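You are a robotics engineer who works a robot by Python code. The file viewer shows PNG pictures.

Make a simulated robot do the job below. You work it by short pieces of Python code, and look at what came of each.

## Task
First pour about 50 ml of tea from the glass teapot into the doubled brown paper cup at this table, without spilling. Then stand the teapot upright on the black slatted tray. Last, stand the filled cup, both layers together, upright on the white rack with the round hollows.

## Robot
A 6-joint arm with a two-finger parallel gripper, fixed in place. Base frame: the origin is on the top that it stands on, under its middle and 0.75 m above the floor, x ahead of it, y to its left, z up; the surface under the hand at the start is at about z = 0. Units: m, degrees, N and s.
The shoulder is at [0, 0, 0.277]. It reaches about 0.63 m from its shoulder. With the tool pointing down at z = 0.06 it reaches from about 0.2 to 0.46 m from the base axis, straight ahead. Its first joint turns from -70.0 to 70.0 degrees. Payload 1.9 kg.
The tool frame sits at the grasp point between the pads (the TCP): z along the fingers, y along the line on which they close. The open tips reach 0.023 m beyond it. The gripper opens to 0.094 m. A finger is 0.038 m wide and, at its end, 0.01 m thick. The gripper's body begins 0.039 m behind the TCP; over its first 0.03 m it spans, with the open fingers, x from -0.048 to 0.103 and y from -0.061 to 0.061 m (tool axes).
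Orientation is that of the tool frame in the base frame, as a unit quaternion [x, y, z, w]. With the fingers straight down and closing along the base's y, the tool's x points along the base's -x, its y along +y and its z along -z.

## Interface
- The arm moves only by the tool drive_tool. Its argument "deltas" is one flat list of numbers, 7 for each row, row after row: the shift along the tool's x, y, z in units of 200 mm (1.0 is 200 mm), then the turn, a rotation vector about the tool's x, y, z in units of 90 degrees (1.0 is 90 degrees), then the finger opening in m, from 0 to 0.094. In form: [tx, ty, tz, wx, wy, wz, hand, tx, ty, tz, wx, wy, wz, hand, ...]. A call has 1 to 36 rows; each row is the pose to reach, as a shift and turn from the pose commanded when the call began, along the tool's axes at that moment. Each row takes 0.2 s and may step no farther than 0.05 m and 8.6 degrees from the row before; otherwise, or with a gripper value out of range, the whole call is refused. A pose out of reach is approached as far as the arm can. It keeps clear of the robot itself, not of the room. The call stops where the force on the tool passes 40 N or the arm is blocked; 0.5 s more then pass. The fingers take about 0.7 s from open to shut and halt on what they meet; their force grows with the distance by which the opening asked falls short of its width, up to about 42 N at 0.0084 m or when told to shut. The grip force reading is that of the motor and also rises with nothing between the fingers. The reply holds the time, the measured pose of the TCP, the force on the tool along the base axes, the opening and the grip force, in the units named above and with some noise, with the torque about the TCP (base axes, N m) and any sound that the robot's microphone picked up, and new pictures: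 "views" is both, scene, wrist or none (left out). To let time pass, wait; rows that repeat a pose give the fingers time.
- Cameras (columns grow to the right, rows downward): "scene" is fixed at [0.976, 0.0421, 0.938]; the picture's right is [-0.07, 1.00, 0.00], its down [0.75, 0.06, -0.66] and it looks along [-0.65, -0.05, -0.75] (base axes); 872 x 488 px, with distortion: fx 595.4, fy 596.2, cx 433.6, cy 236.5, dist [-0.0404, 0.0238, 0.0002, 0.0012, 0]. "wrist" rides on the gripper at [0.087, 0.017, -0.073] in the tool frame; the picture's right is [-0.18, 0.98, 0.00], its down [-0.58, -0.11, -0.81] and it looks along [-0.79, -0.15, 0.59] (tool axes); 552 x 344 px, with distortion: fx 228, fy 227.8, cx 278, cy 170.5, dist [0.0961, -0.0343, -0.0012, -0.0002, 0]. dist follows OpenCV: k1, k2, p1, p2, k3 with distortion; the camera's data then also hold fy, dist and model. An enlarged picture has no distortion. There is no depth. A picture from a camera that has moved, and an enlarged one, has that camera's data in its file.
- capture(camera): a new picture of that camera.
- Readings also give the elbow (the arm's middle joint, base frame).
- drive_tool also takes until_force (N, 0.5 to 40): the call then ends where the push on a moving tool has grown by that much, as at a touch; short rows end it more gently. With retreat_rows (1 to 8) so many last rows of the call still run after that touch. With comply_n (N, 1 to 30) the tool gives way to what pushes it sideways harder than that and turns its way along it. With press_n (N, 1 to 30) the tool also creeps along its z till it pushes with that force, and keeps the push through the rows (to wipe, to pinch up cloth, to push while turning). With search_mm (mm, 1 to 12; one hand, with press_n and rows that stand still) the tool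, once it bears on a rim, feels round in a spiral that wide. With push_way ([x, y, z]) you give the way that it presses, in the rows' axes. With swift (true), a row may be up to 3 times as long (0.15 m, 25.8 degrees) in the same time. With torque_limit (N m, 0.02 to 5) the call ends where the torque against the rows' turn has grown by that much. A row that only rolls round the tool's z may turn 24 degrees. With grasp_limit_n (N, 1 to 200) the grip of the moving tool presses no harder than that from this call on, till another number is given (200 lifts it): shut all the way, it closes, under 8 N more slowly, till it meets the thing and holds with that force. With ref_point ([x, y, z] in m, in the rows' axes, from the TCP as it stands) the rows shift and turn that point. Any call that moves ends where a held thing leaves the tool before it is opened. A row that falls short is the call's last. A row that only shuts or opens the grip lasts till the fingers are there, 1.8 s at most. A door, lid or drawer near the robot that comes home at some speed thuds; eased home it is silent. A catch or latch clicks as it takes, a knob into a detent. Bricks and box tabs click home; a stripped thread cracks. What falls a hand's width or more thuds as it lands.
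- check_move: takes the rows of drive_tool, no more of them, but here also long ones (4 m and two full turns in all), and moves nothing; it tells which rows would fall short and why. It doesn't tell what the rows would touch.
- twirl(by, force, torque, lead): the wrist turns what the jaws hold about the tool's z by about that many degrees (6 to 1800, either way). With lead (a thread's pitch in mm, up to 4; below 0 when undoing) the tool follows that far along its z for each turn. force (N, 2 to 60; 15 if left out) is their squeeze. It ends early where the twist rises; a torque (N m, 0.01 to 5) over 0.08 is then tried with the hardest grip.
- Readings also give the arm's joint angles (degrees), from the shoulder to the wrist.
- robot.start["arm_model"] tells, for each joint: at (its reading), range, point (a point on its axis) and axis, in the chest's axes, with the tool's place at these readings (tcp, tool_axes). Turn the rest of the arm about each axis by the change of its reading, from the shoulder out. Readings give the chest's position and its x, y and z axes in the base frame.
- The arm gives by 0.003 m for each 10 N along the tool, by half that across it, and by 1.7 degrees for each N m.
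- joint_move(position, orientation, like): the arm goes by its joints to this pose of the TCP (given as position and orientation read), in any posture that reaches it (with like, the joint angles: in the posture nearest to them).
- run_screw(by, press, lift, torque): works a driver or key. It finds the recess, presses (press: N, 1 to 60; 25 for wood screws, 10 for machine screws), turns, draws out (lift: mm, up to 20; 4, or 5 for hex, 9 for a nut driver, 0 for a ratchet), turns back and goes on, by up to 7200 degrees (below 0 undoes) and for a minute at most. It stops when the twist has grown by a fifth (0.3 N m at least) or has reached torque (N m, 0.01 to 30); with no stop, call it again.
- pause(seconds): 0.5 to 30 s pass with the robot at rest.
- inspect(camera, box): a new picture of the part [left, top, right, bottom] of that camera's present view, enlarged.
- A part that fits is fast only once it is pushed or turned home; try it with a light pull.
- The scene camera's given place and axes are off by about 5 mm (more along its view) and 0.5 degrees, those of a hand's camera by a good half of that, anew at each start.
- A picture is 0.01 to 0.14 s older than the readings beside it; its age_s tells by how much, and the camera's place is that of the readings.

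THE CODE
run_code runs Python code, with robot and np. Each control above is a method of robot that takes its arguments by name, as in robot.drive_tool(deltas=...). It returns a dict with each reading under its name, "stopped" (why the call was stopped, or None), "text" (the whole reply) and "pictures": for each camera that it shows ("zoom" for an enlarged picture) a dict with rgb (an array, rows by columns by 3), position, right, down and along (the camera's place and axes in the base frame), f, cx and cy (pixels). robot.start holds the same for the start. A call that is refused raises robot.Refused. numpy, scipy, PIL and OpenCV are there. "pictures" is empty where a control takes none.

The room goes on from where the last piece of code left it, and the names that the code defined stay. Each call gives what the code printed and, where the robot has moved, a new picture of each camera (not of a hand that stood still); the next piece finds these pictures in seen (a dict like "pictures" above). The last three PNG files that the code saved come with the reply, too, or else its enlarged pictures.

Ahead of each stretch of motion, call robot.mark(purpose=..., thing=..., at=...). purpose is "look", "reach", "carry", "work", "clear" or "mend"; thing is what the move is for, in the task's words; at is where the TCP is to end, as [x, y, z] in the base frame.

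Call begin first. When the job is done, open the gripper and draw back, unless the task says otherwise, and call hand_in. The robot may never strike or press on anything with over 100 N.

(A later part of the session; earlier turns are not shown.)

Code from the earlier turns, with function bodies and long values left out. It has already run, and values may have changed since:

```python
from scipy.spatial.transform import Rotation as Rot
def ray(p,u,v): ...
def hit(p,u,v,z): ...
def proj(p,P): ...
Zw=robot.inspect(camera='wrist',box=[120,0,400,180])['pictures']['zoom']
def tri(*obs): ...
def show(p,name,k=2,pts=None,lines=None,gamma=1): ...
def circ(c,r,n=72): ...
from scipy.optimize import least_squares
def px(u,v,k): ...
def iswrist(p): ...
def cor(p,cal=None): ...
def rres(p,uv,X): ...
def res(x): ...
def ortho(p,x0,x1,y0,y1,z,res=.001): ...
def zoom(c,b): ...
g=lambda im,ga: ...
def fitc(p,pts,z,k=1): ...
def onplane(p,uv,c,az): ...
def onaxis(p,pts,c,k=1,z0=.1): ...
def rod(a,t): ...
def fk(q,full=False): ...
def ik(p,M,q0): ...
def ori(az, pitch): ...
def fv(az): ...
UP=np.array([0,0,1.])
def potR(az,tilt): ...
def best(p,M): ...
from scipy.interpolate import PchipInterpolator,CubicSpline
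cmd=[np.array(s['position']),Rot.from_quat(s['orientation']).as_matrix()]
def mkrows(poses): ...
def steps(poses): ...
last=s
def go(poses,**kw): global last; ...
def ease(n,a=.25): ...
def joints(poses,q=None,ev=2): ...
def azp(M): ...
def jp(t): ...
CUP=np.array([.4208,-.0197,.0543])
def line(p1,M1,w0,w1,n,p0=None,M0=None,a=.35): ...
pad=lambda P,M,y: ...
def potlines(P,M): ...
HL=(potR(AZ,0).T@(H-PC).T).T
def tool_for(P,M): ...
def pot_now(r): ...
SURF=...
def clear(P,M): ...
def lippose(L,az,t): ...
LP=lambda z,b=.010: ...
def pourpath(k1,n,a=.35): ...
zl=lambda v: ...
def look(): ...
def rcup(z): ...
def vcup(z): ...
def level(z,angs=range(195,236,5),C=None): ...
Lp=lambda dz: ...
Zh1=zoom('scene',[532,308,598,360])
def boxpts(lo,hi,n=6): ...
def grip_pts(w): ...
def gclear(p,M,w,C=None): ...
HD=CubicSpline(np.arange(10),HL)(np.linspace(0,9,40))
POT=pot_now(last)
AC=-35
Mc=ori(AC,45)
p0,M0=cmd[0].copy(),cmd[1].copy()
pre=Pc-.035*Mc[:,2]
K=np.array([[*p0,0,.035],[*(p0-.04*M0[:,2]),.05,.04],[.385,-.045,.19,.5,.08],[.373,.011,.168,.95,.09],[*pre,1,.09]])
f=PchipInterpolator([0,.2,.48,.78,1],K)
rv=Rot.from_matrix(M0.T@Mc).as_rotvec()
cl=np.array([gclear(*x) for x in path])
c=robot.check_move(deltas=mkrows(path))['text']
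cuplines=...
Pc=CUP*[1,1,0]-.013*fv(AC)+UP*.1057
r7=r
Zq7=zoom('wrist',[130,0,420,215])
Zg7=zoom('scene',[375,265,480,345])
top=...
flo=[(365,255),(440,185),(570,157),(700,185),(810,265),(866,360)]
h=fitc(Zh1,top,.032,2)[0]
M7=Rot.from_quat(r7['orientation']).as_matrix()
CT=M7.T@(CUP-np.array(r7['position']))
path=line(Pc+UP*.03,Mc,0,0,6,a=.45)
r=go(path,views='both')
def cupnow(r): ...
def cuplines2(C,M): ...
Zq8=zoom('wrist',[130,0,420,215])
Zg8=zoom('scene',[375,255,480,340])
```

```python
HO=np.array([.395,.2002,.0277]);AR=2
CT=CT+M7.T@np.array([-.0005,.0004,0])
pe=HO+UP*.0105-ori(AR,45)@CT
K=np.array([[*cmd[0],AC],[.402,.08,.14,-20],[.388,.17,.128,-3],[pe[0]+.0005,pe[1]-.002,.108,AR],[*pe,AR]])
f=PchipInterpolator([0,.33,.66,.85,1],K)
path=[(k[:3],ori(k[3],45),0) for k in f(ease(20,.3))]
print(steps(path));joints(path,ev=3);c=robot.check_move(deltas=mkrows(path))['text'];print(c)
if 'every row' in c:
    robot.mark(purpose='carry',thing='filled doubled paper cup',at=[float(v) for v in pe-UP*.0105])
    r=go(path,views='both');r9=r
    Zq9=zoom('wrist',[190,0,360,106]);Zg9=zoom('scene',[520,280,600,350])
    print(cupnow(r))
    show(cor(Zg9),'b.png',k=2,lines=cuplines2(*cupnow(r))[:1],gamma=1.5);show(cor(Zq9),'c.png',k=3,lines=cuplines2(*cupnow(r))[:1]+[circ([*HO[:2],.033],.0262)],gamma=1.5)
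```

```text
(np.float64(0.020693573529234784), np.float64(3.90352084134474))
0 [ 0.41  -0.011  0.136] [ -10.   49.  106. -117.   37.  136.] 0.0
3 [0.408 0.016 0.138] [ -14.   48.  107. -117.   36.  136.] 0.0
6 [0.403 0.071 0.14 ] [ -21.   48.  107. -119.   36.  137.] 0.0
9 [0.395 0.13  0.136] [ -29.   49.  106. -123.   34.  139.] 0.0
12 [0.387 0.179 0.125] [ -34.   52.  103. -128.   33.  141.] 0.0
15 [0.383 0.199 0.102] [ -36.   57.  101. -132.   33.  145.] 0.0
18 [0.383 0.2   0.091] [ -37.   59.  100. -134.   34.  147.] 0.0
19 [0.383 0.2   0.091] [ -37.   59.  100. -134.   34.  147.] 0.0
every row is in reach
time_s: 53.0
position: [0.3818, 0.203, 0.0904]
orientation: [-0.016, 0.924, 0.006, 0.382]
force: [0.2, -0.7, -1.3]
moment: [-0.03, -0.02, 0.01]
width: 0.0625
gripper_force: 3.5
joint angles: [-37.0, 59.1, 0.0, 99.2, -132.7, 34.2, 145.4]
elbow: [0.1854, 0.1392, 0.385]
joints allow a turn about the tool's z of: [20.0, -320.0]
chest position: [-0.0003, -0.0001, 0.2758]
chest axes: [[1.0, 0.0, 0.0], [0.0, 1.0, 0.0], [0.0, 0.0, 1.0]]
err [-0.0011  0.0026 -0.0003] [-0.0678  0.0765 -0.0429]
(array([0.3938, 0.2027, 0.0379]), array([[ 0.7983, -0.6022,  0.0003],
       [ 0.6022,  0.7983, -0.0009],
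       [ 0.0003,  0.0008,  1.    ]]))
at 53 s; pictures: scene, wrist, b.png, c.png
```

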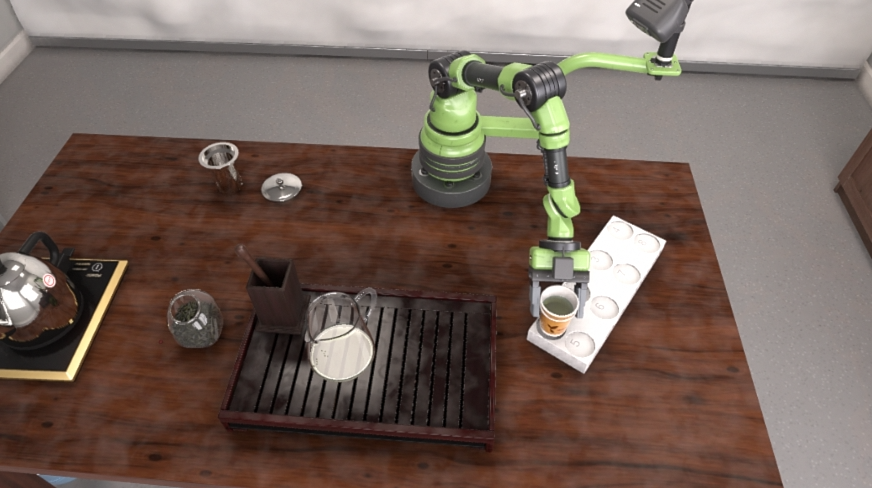

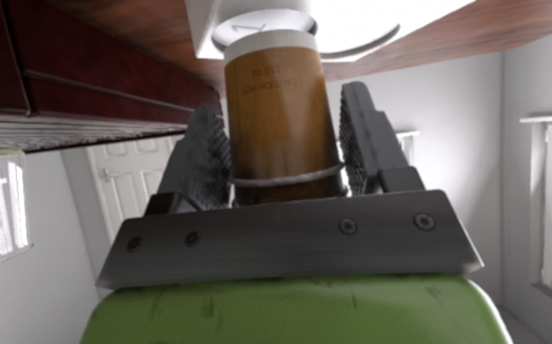

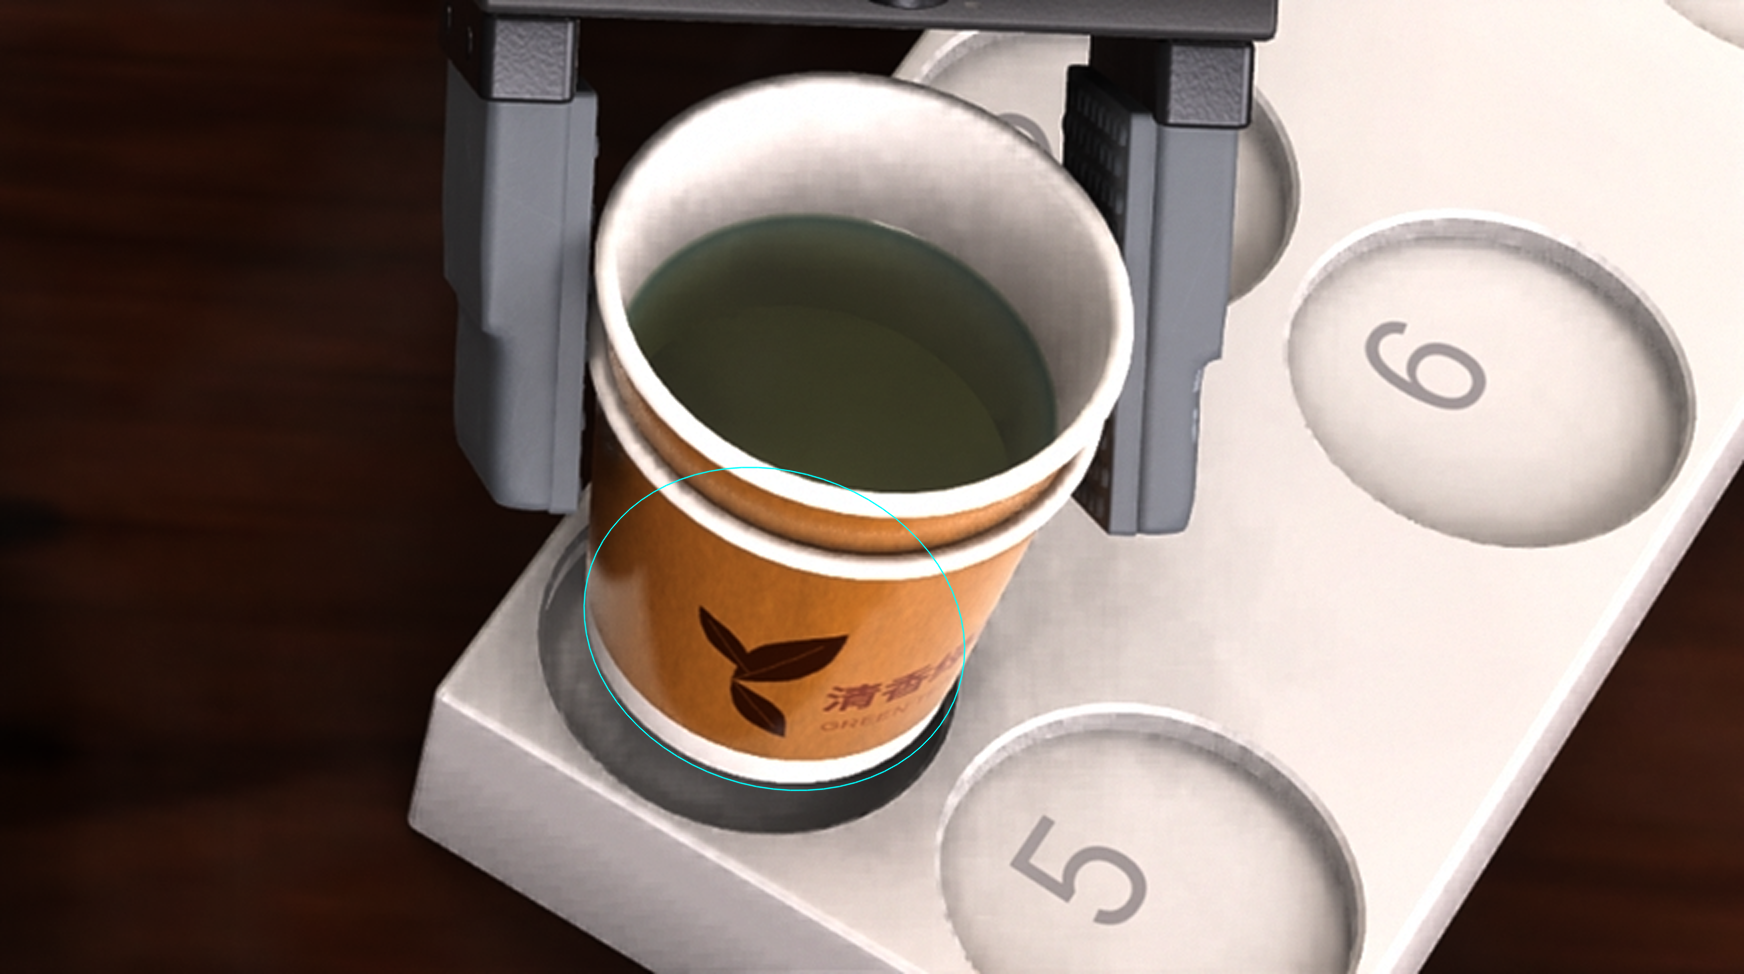

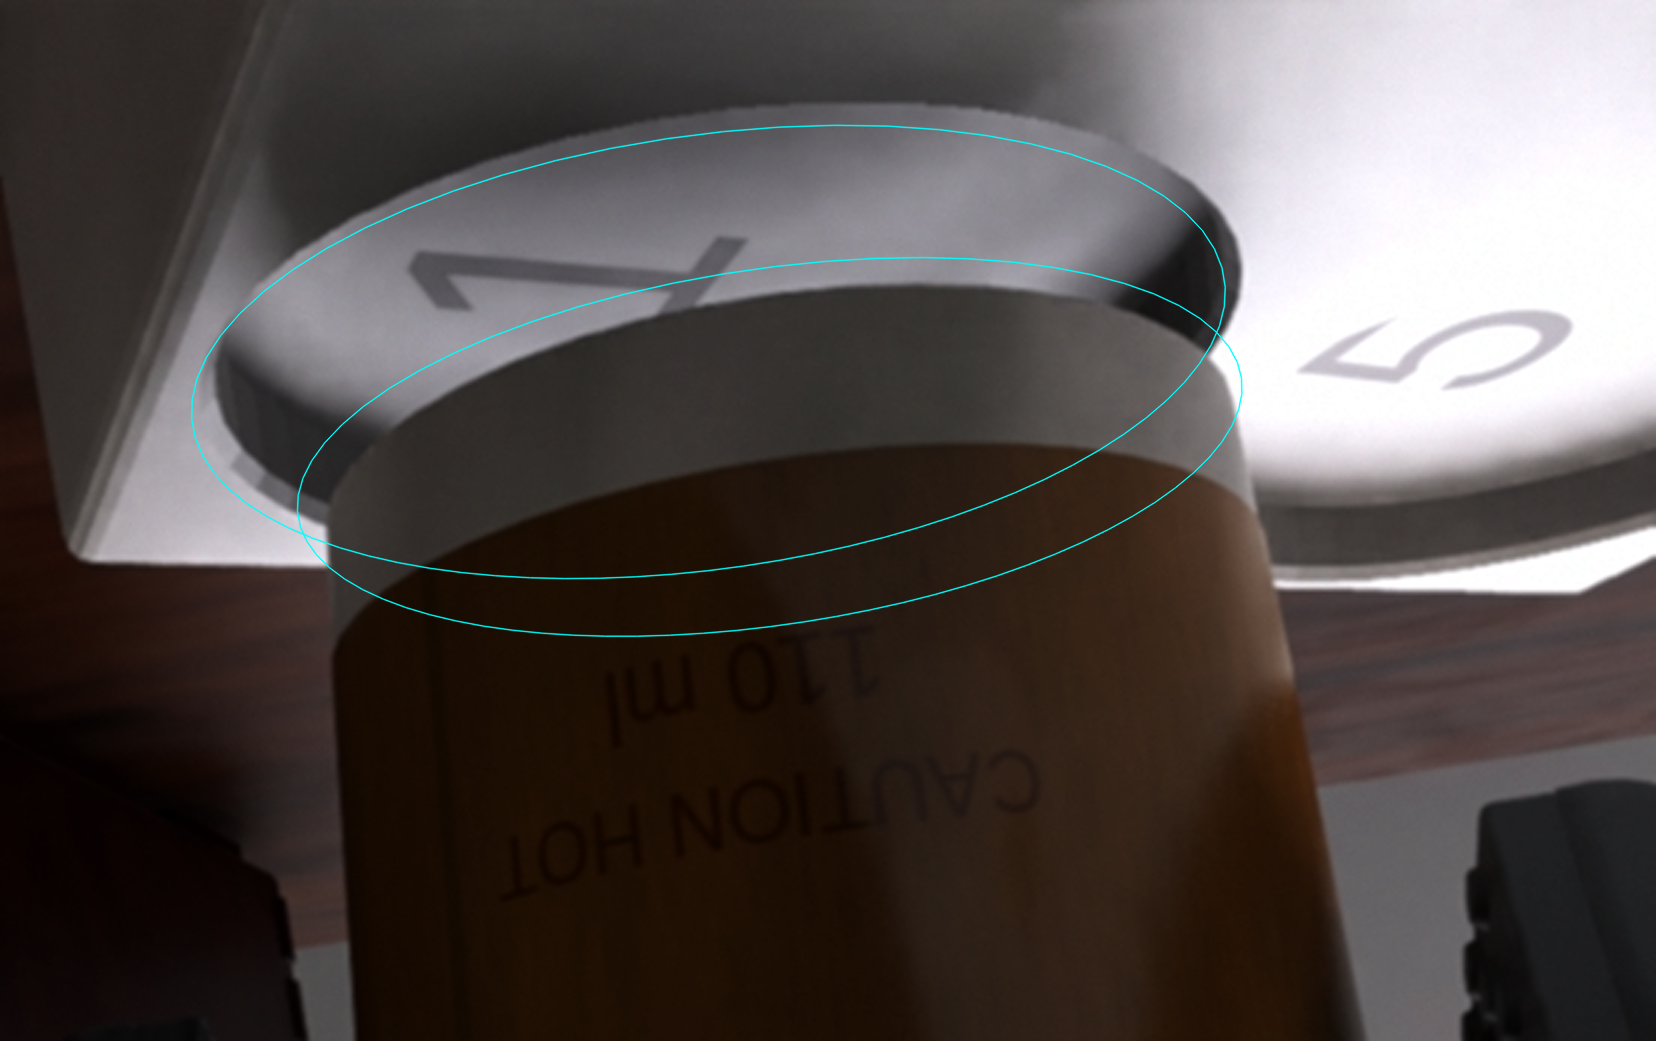

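```python
def fit3(obs,x0):
    def f(x): return np.concatenate([[np.linalg.norm(hit(cor(p),*px(u,v,k),x[2])[:2]-x[:2])-x[3] for u,v in pts] for p,pts,k in obs])
    so=least_squares(f,x0);return so.x,round(float(np.std(so.fun)),5)
cbw9=[(330,505),(380,433),(470,378),(600,329),(760,294),(920,283),(1080,297),(1170,330),(1222,375)]
cbs9=[(592,645),(625,705),(690,758),(790,783),(870,770),(930,728),(957,680)]
hw9=[(215,350),(260,288),(400,195),(600,131),(860,102),(1050,120),(1170,168),(1232,232)]
a=fit3([(Zq9,cbw9,3),(Zg9,cbs9,2)],[.394,.202,.038,.0235]);b=fit3([(Zq9,hw9,3),(Zh1,top,2)],[.395,.2,.033,.026])
print(a,b,b[0]-a[0]);print(fit3([(Zq9,hw9,3)],[.395,.2,.033,.026]),fitc(Zq9,hw9,.032,3),fitc(Zq9,cbw9,.0385,3))
print(tri((cor(Zq9),*px(82,558,3)),(cor(Zg9),*px(440,693,2))))
print('digit',tri((cor(Zq9),*px(746,238,3)),(cor(Zh1),*px(577,417,2))),tri((cor(Zq9),*px(746,238,3)),(cor(Zh1),*px(627,346,2))),tri((cor(Zq9),*px(417,250,3)),(cor(Zh1),*px(464,290,2))))
for i in range(3):
    c=robot.capture(camera='wrist');print(c.get('position'),c['pictures']['wrist']['position'])
print(cmd[0])
```

```text
(array([0.3942, 0.2028, 0.0385, 0.0231]), 0.00021) (array([0.3948, 0.2005, 0.0325, 0.0265]), 0.00031) [ 0.0007 -0.0023 -0.006   0.0033]
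(array([0.2709, 0.2134, 0.0804, 0.    ]), 0.0) (array([0.3957, 0.201 , 0.0263]), 5e-05) (array([0.3937, 0.2031, 0.0228]), 5e-05)
(array([0.4034, 0.1617, 0.032 ]), array([0.0005, 0.0005]))
digit (array([0.3968, 0.2004, 0.0246]), array([0.0024, 0.0024])) (array([0.3904, 0.203 , 0.0277]), array([0.0003, 0.0003])) (array([0.3854, 0.1878, 0.0277]), array([0.0003, 0.0003]))
None [0.269  0.2158 0.0811]
None [0.269  0.2158 0.0811]
None [0.269  0.2158 0.0811]
[0.3829 0.2004 0.0907]
at 53 s; pictures: none, as the robot has not moved
```

```python
path=line(cmd[0]+[.001,-.0023,-.0045],cmd[1],0,0,4)
r=go(path,views='both');r10=r;print(cupnow(r)[0])
Zq10=zoom('wrist',[190,0,360,106]);Zg10=zoom('scene',[520,280,600,350])
show(cor(Zg10),'b.png',k=2,gamma=1.2);show(cor(Zq10),'c.png',k=3,gamma=1.2)
```

```text
time_s: 54.1
position: [0.3846, 0.1994, 0.0878]
orientation: [-0.014, 0.924, 0.004, 0.382]
force: [0.9, -0.6, -0.3]
moment: [-0.01, 0.01, 0.0]
width: 0.0625
gripper_force: 3.6
joint angles: [-36.3, 59.9, 0.0, 98.9, -134.1, 34.1, 146.3]
elbow: [0.1906, 0.1392, 0.3843]
joints allow a turn about the tool's z of: [20.0, -320.0]
chest position: [-0.0003, -0.0001, 0.2758]
chest axes: [[1.0, 0.0, 0.0], [0.0, 1.0, 0.0], [0.0, 0.0, 1.0]]
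err [0.0007 0.0013 0.0016] [-0.1918  0.0743 -0.3423]
[0.3966 0.1989 0.0353]
at 54 s; pictures: scene, wrist, b.png, c.png
```

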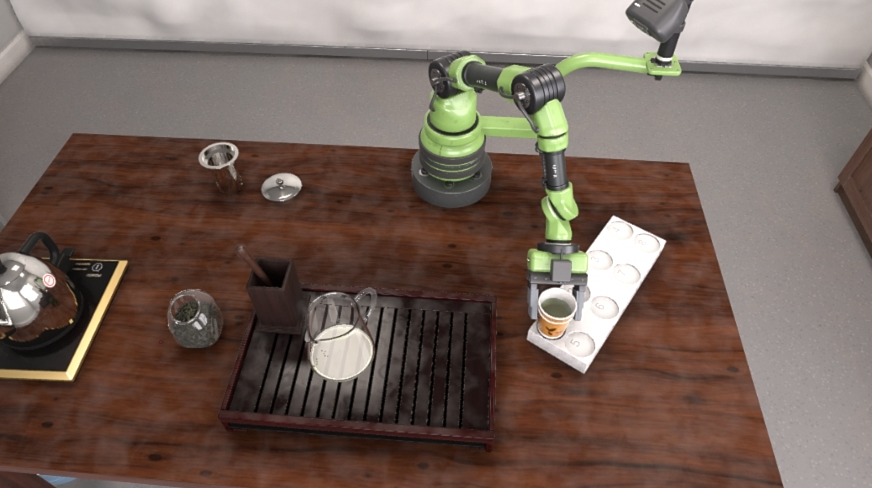

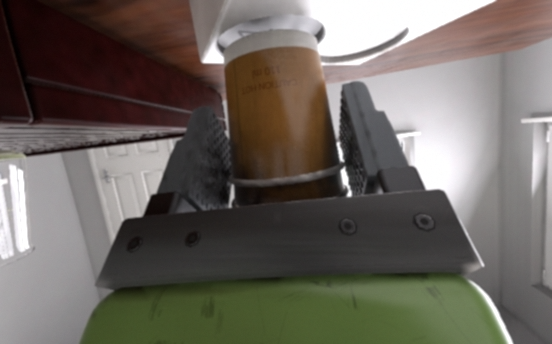

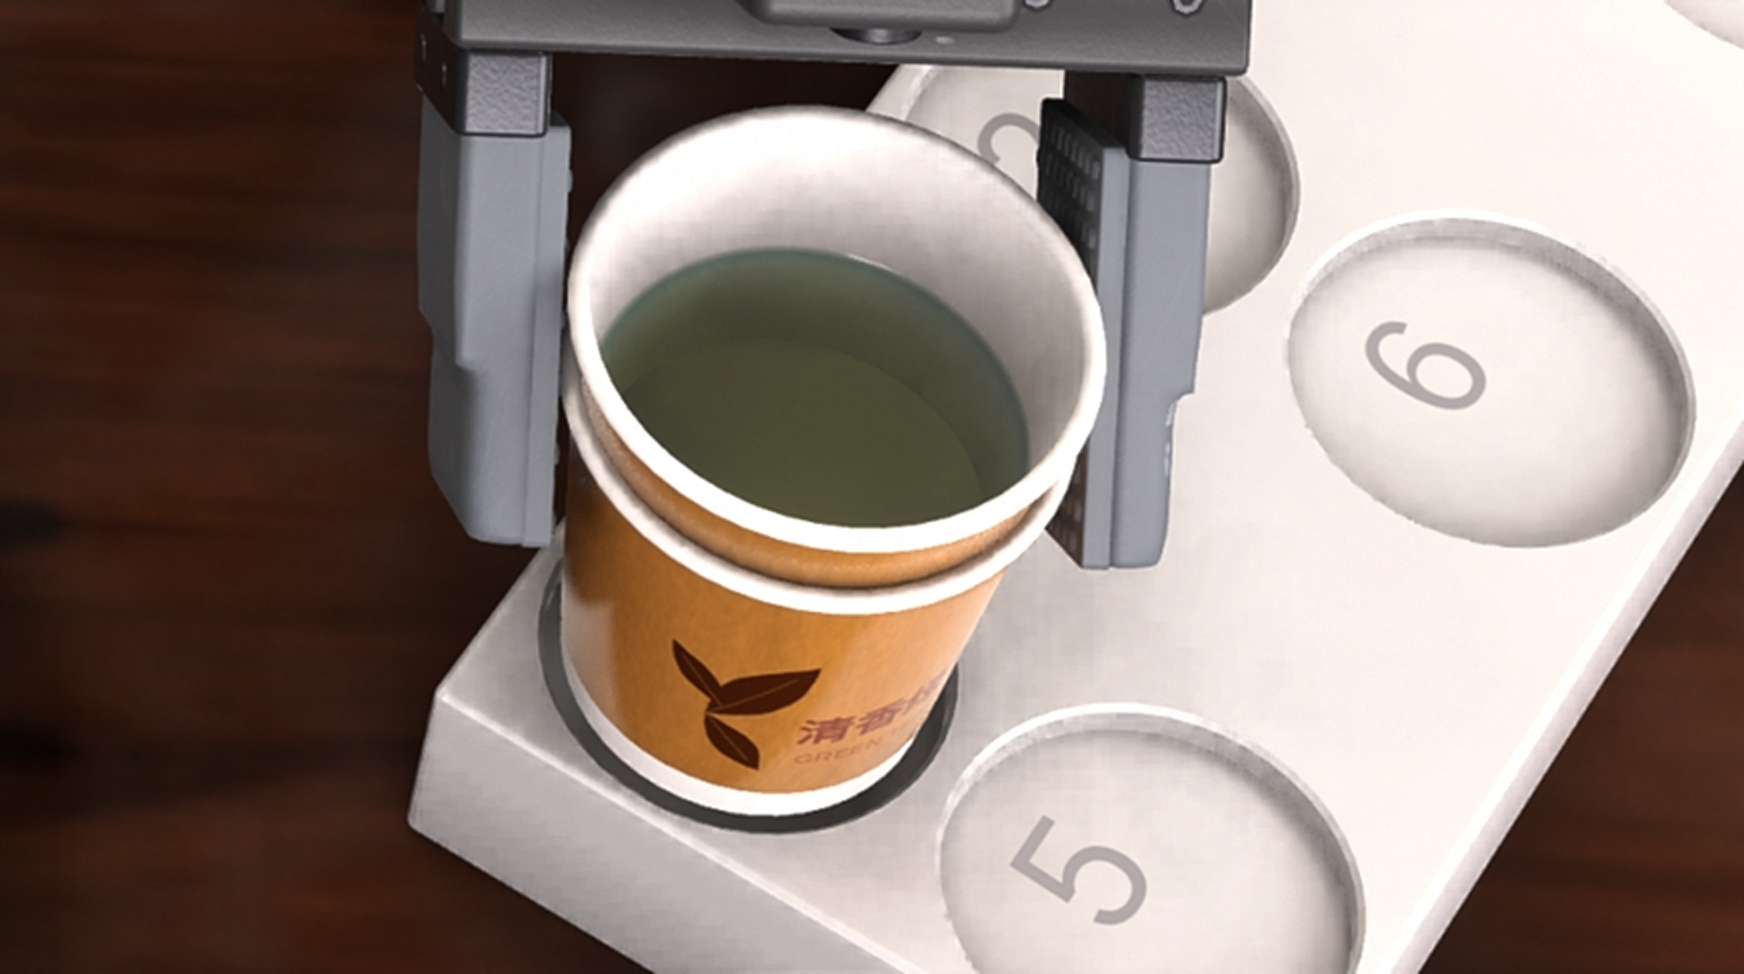

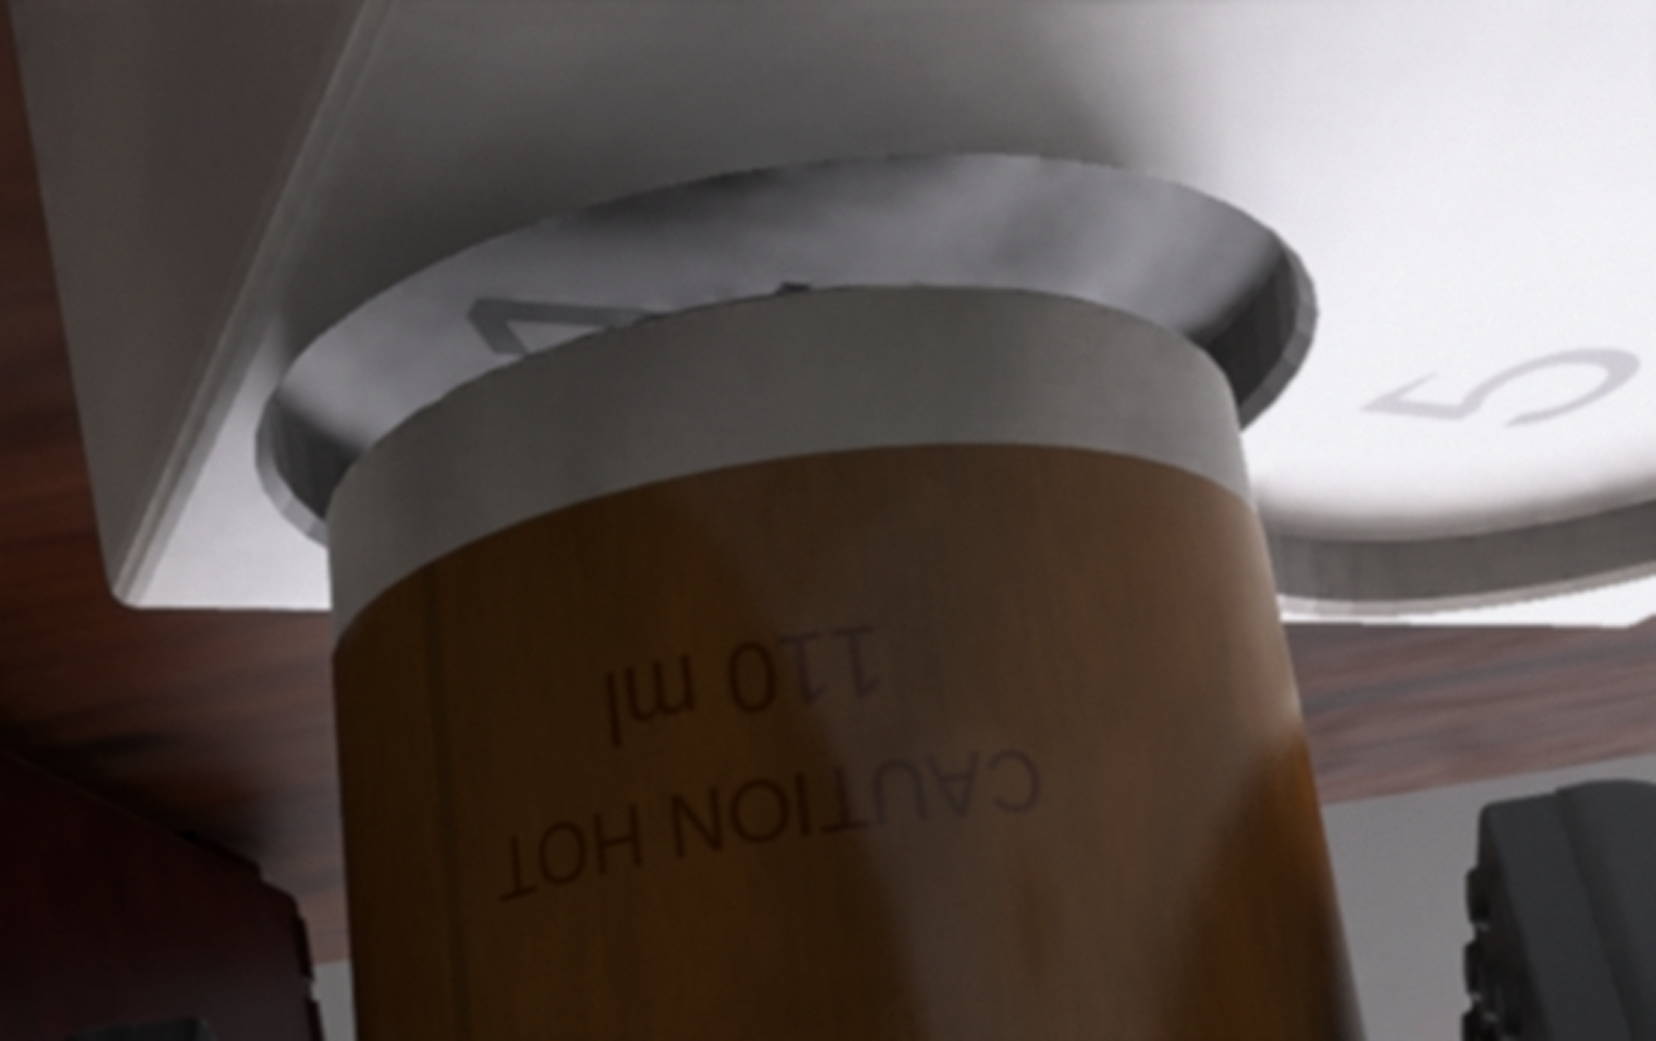

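```python
path=[(cmd[0]+np.array([-.001,.0002,0])*min(1,d/.003)-UP*d,cmd[1],0) for d in(.0012,.0026,.004,.0052,.0062,.007,.0077)]
r=go(path,until_force=2.5,views='both');r11=r;print(cupnow(r)[0])
Zq11=zoom('wrist',[190,0,360,106]);Zg11=zoom('scene',[520,280,600,350])
show(cor(Zg11),'b.png',k=2,gamma=1.2);show(cor(Zq11),'c.png',k=3,gamma=1.)
```

```text
time_s: 55.6
position: [0.3831, 0.1994, 0.084]
orientation: [-0.016, 0.924, 0.004, 0.382]
force: [0.3, 0.5, -0.9]
moment: [0.02, 0.01, -0.01]
width: 0.0625
gripper_force: 3.8
joint angles: [-36.4, 60.4, 0.0, 99.1, -135.2, 34.7, 147.4]
elbow: [0.1916, 0.1399, 0.3824]
joints allow a turn about the tool's z of: [20.0, -320.0]
chest position: [-0.0003, -0.0001, 0.2758]
chest axes: [[1.0, 0.0, 0.0], [0.0, 1.0, 0.0], [0.0, 0.0, 1.0]]
stopped in row 5: the force on the tool changed by as much as was asked; the commanded pose now lies on the row's line, as far along as the tool got
err [0.0002 0.0011 0.0055] [-0.2795  0.0728 -0.1306]
[0.3951 0.1989 0.0315]
at 56 s; pictures: scene, wrist, b.png, c.png
```

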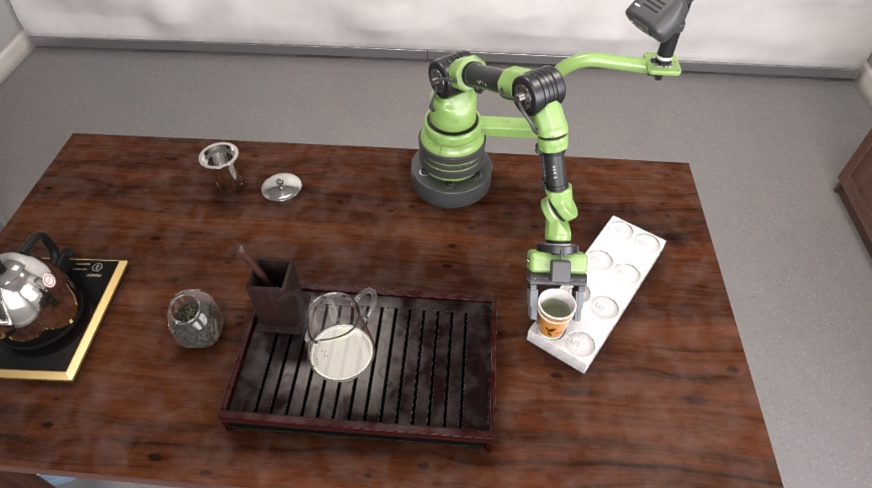

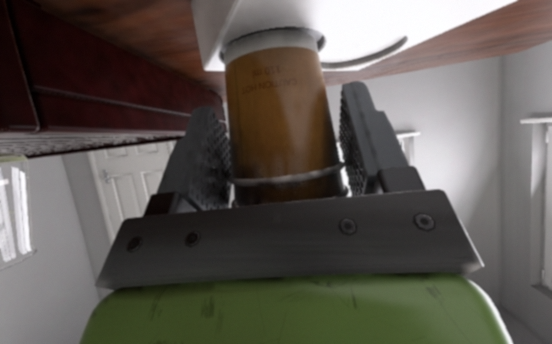

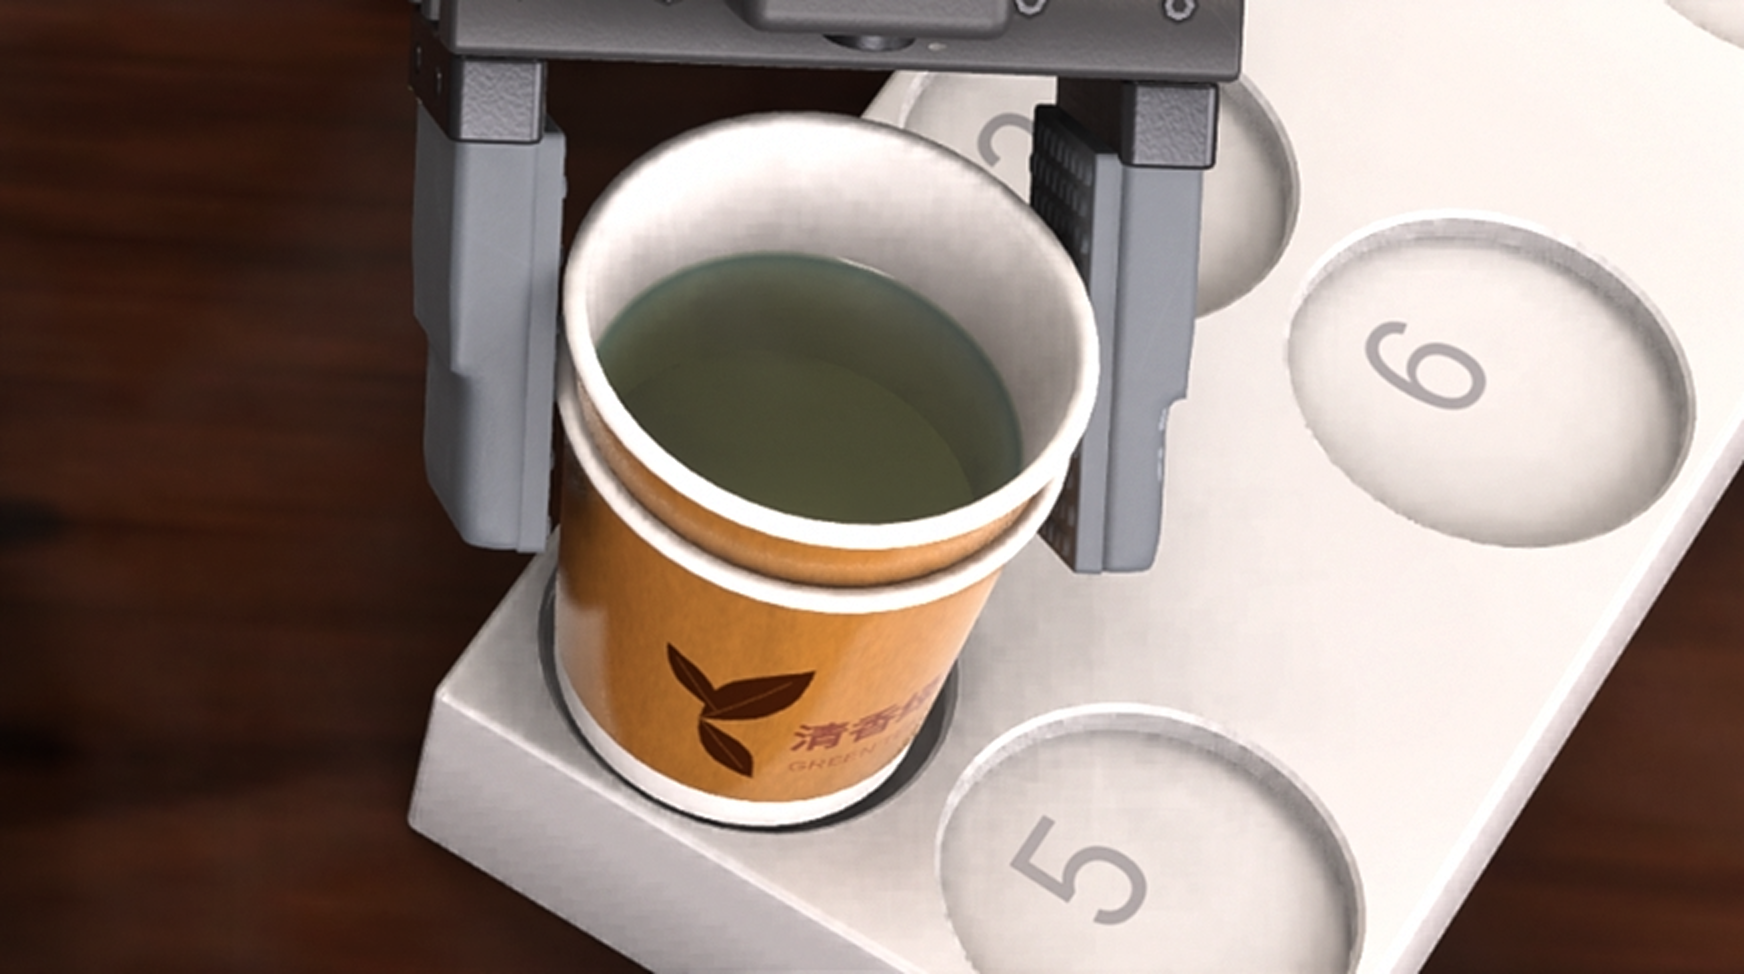

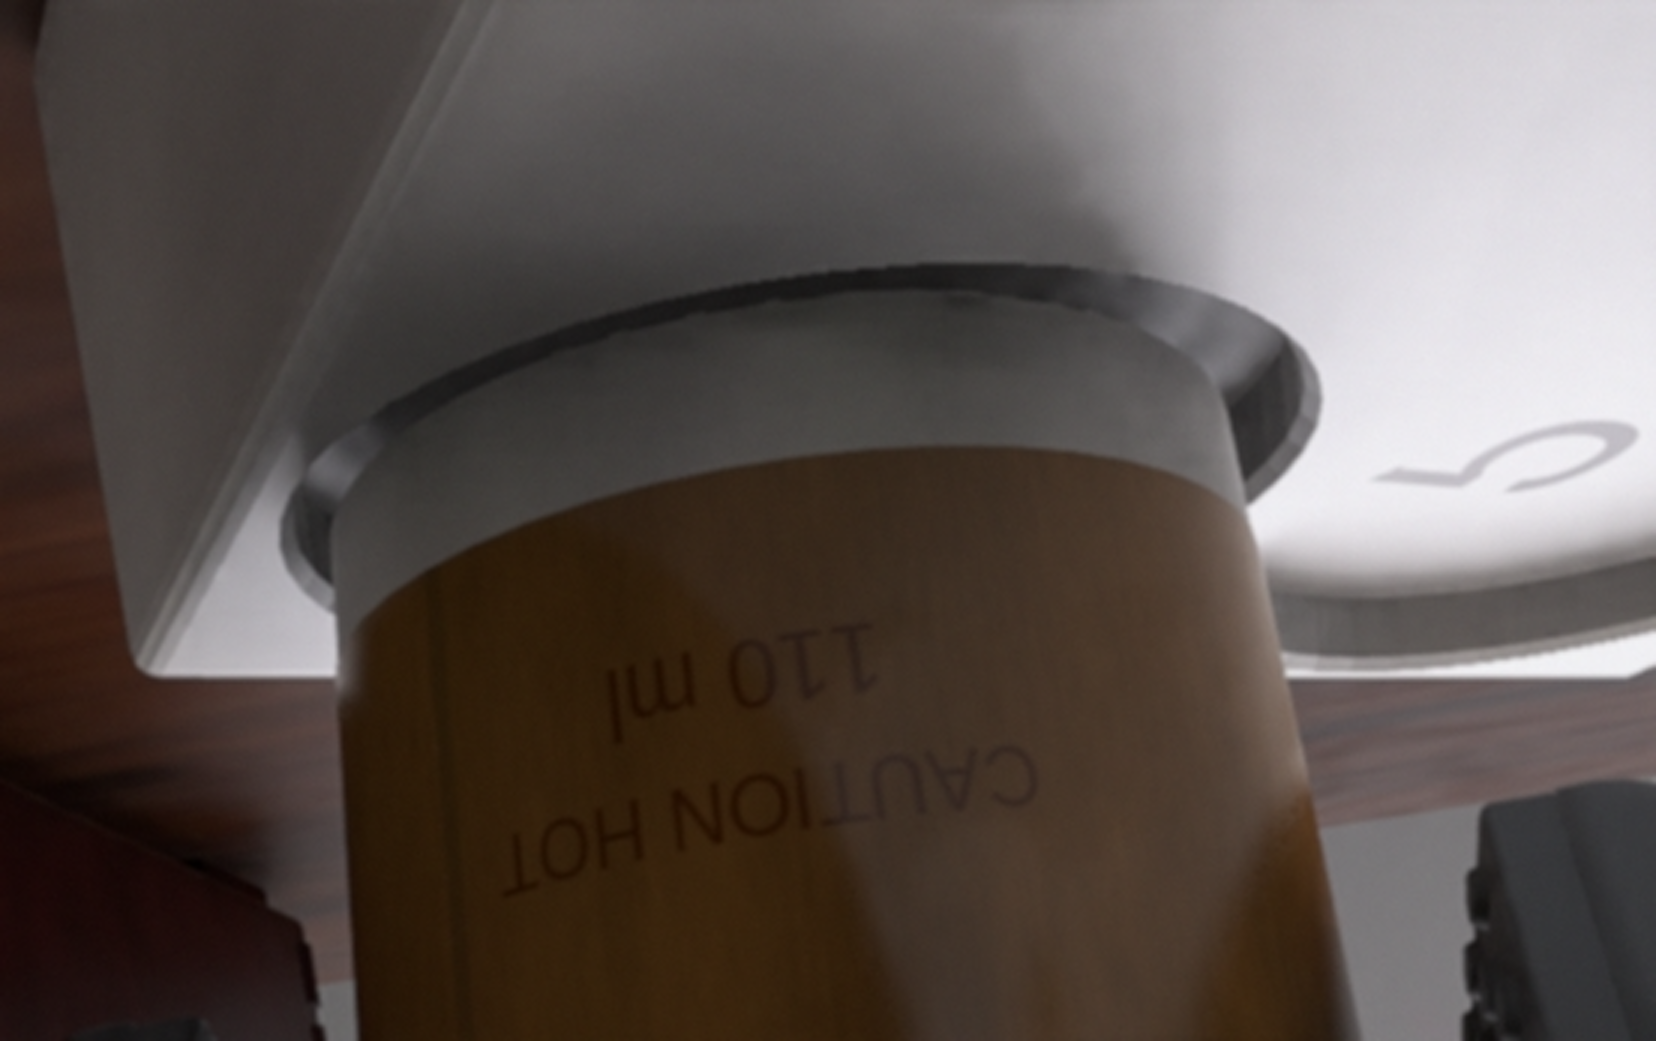

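```python
cbw11=[(333,510),(385,435),(480,378),(600,332),(760,300),(920,289),(1070,305),(1160,337),(1212,380)]
cbs11=[(562,690),(595,750),(660,801),(760,826),(840,813),(900,768)]
hw11=[(281,520),(330,448),(450,375),(650,302),(900,264),(1100,270),(1230,306),(1300,350),(1322,400)]
a=fit3([(Zq11,cbw11,3),(Zg11,cbs11,2)],[.394,.202,.038,.0235]);b=fit3([(Zq11,hw11,3),(Zh1,top,2)],[.395,.2,.033,.026])
print(a,b,b[0]-a[0])
```

```text
(array([0.396 , 0.1984, 0.0305, 0.0228]), 0.00071) (array([0.3944, 0.1997, 0.0319, 0.0264]), 0.00056) [-0.0015  0.0013  0.0015  0.0036]
at 56 s; pictures: none, as the robot has not moved
```

```python
D=[(-.0008,.0007,.0009),(-.0016,.0014,.001),(-.0017,.0015,.0003)]+[(-.0017,.0015,-d) for d in(.0006,.0015,.0024,.0033,.0042)]
path=[(cmd[0]+np.array(d),cmd[1],0) for d in D]
robot.mark(purpose='mend',thing='filled doubled paper cup',at=[float(v) for v in path[-1][0]])
r=go(path,until_force=2.5,views='both');r12=r;print(cupnow(r)[0])
Zq12=zoom('wrist',[190,0,360,106]);Zg12=zoom('scene',[520,280,600,350])
show(cor(Zg12),'b.png',k=2,gamma=1.2);show(cor(Zq12),'c.png',k=3,gamma=1.)
```

```text
time_s: 57.5
position: [0.3812, 0.1998, 0.0794]
orientation: [-0.015, 0.924, 0.005, 0.382]
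force: [1.7, 0.4, 2.0]
moment: [0.01, 0.01, 0.01]
width: 0.0625
gripper_force: 3.5
joint angles: [-36.7, 61.1, 0.0, 99.0, -135.8, 35.3, 148.1]
elbow: [0.1903, 0.1436, 0.3785]
joints allow a turn about the tool's z of: [20.0, -320.0]
chest position: [-0.0003, -0.0001, 0.2758]
chest axes: [[1.0, 0.0, 0.0], [0.0, 1.0, 0.0], [0.0, 0.0, 1.0]]
err [-0.0002 -0.0011 -0.0004] [ 0.1497  0.0023 -0.0621]
[0.3932 0.1994 0.0269]
at 57 s; pictures: scene, wrist, b.png, c.png
```

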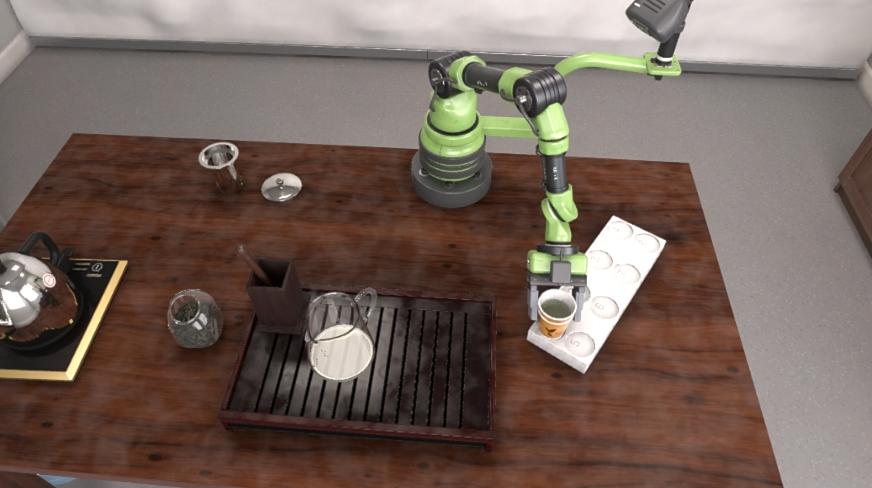

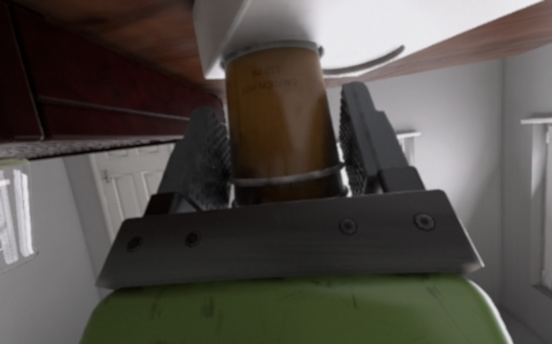

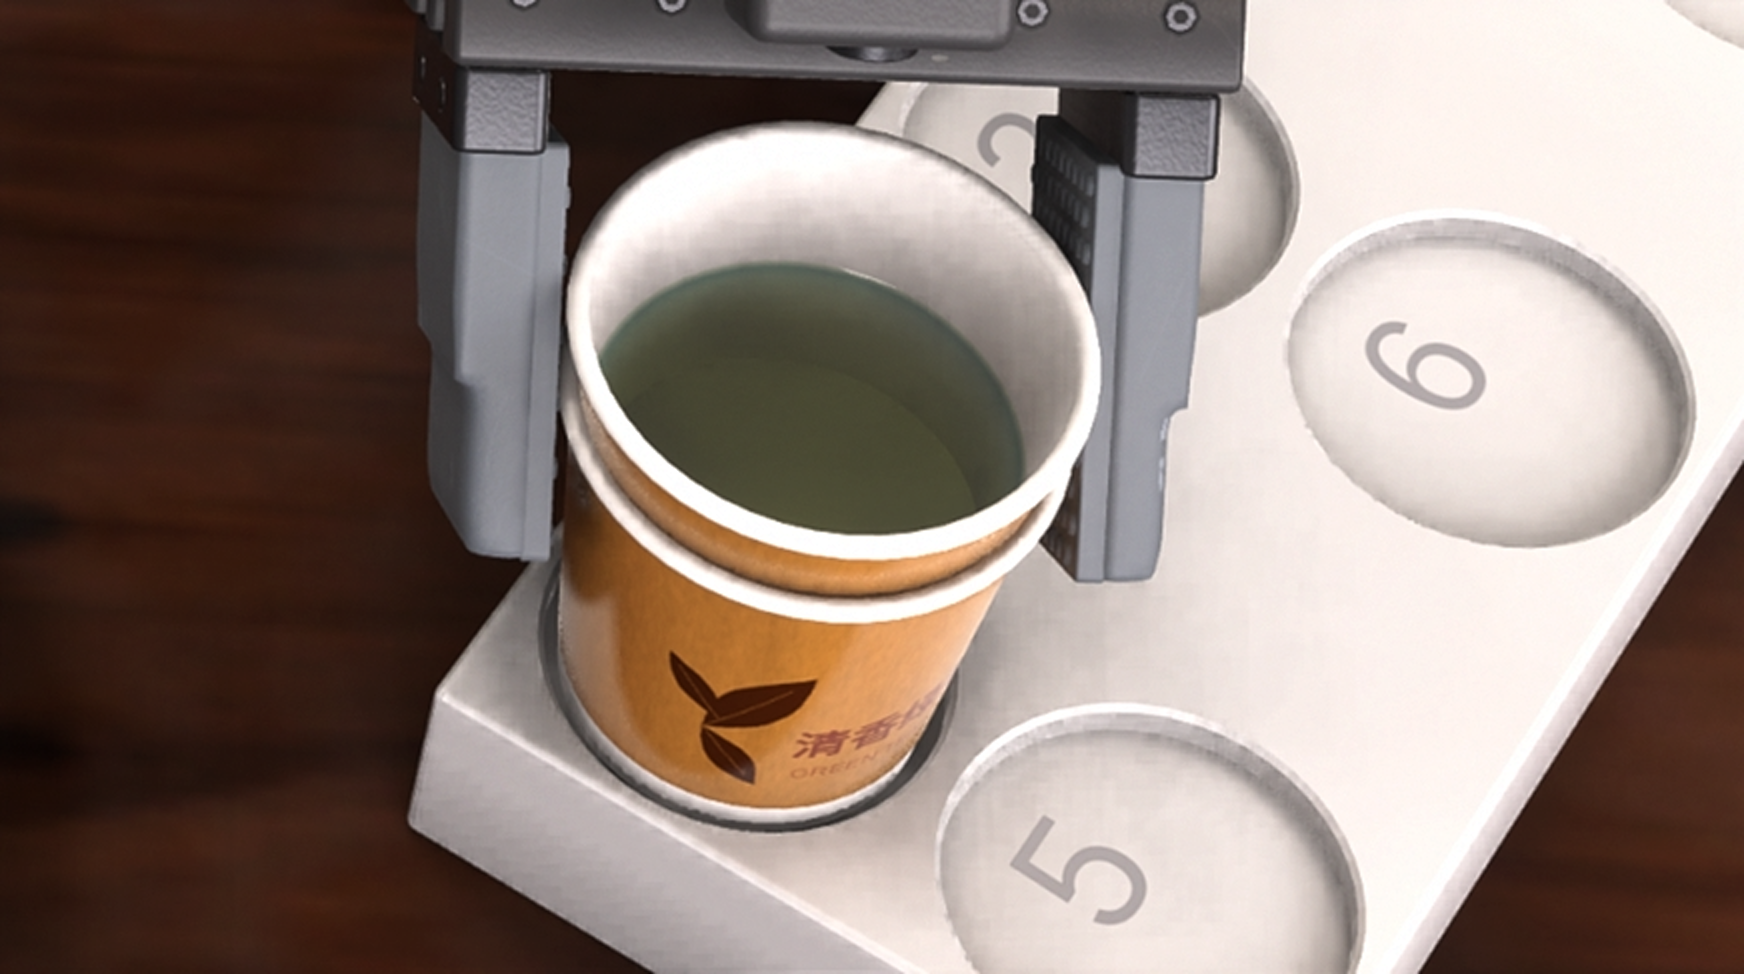

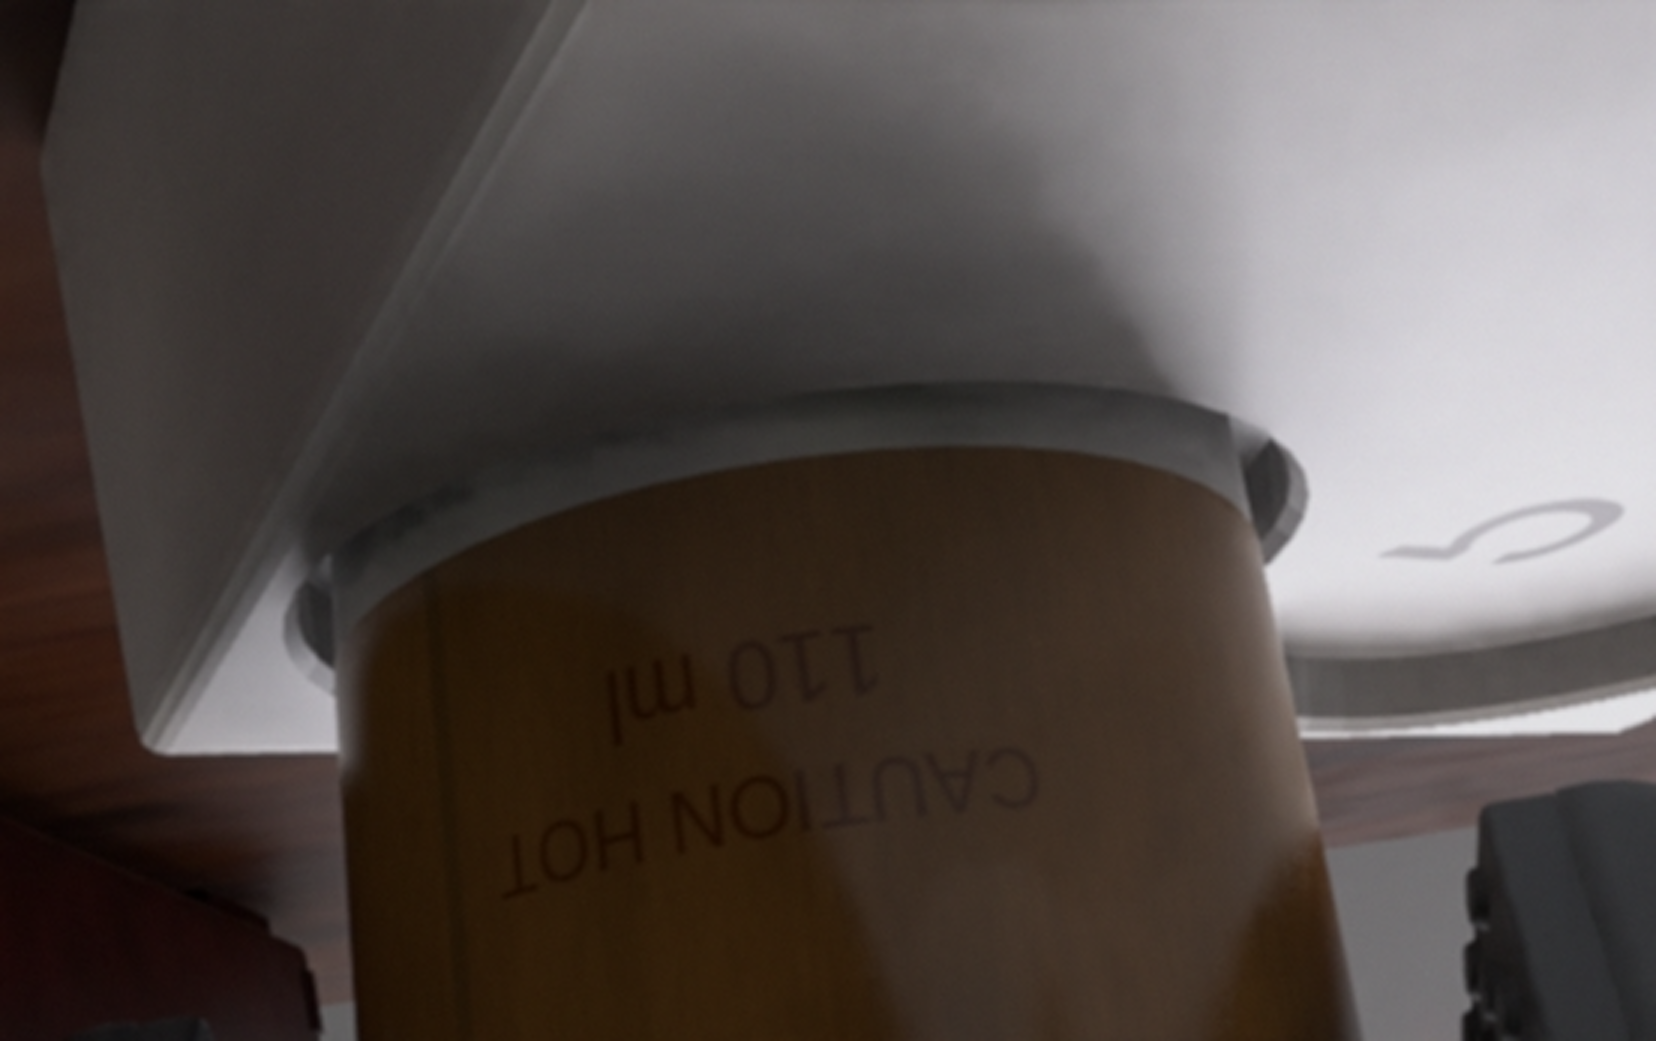

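```python
p0,M0=cmd[0].copy(),cmd[1].copy()
K=np.array([p0,p0-.05*M0[:,2],p0-.075*M0[:,2]+UP*.065]);f=PchipInterpolator([0,.4,1],K)
path=[(p0,M0,.09)]*2+[(k,M0,.09) for k in f(ease(11,.35))]
joints(path,ev=3);c=robot.check_move(deltas=mkrows(path))['text'];print(c)
if 'every row' in c:
    robot.mark(purpose='clear',thing='filled doubled paper cup',at=[float(v) for v in path[-1][0]])
    r=go(path,views='both')
    Zf=zoom('scene',[520,280,600,350]);Zf2=zoom('scene',[200,230,520,460])
    CF=np.array([.3946,.1997,.0275])
    show(cor(Zf),'a.png',lines=cuplines(CF));show(cor(Zf2),'b.png');print(level(Zf,angs=range(130,211,10),C=CF))
```

```text
0 [0.381 0.201 0.08 ] [ -37.   61.   99. -135.   35.  148.] 0.0
3 [0.374 0.201 0.085] [ -38.   60.  102. -136.   36.  149.] 0.0
6 [0.345 0.2   0.119] [ -41.   51.  111. -134.   38.  149.] 0.0
9 [0.33  0.199 0.17 ] [ -43.   39.  116. -120.   35.  137.] 0.0
12 [0.328 0.199 0.198] [ -43.   34.  116. -110.   33.  126.] 0.0
every row is in reach
time_s: 60.9
position: [0.3265, 0.1985, 0.1972]
orientation: [-0.02, 0.924, 0.007, 0.382]
force: [0.1, -0.1, 0.3]
moment: [0.01, -0.01, -0.01]
width: 0.0905
gripper_force: 0.1
joint angles: [-42.8, 33.6, 0.0, 116.5, -111.9, 32.8, 128.1]
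elbow: [0.1191, 0.1124, 0.478]
joints allow a turn about the tool's z of: [40.0, -300.0]
chest position: [-0.0003, -0.0001, 0.2758]
chest axes: [[1.0, 0.0, 0.0], [0.0, 1.0, 0.0], [0.0, 0.0, 1.0]]
err [-0.002  -0.0009 -0.0007] [0.1425 0.0037 0.5548]
[56.4 56.4 56.2 55.7 56.2 56.4 55.9 56.4 48.7]
at 61 s; pictures: scene, wrist, a.png, b.png
```

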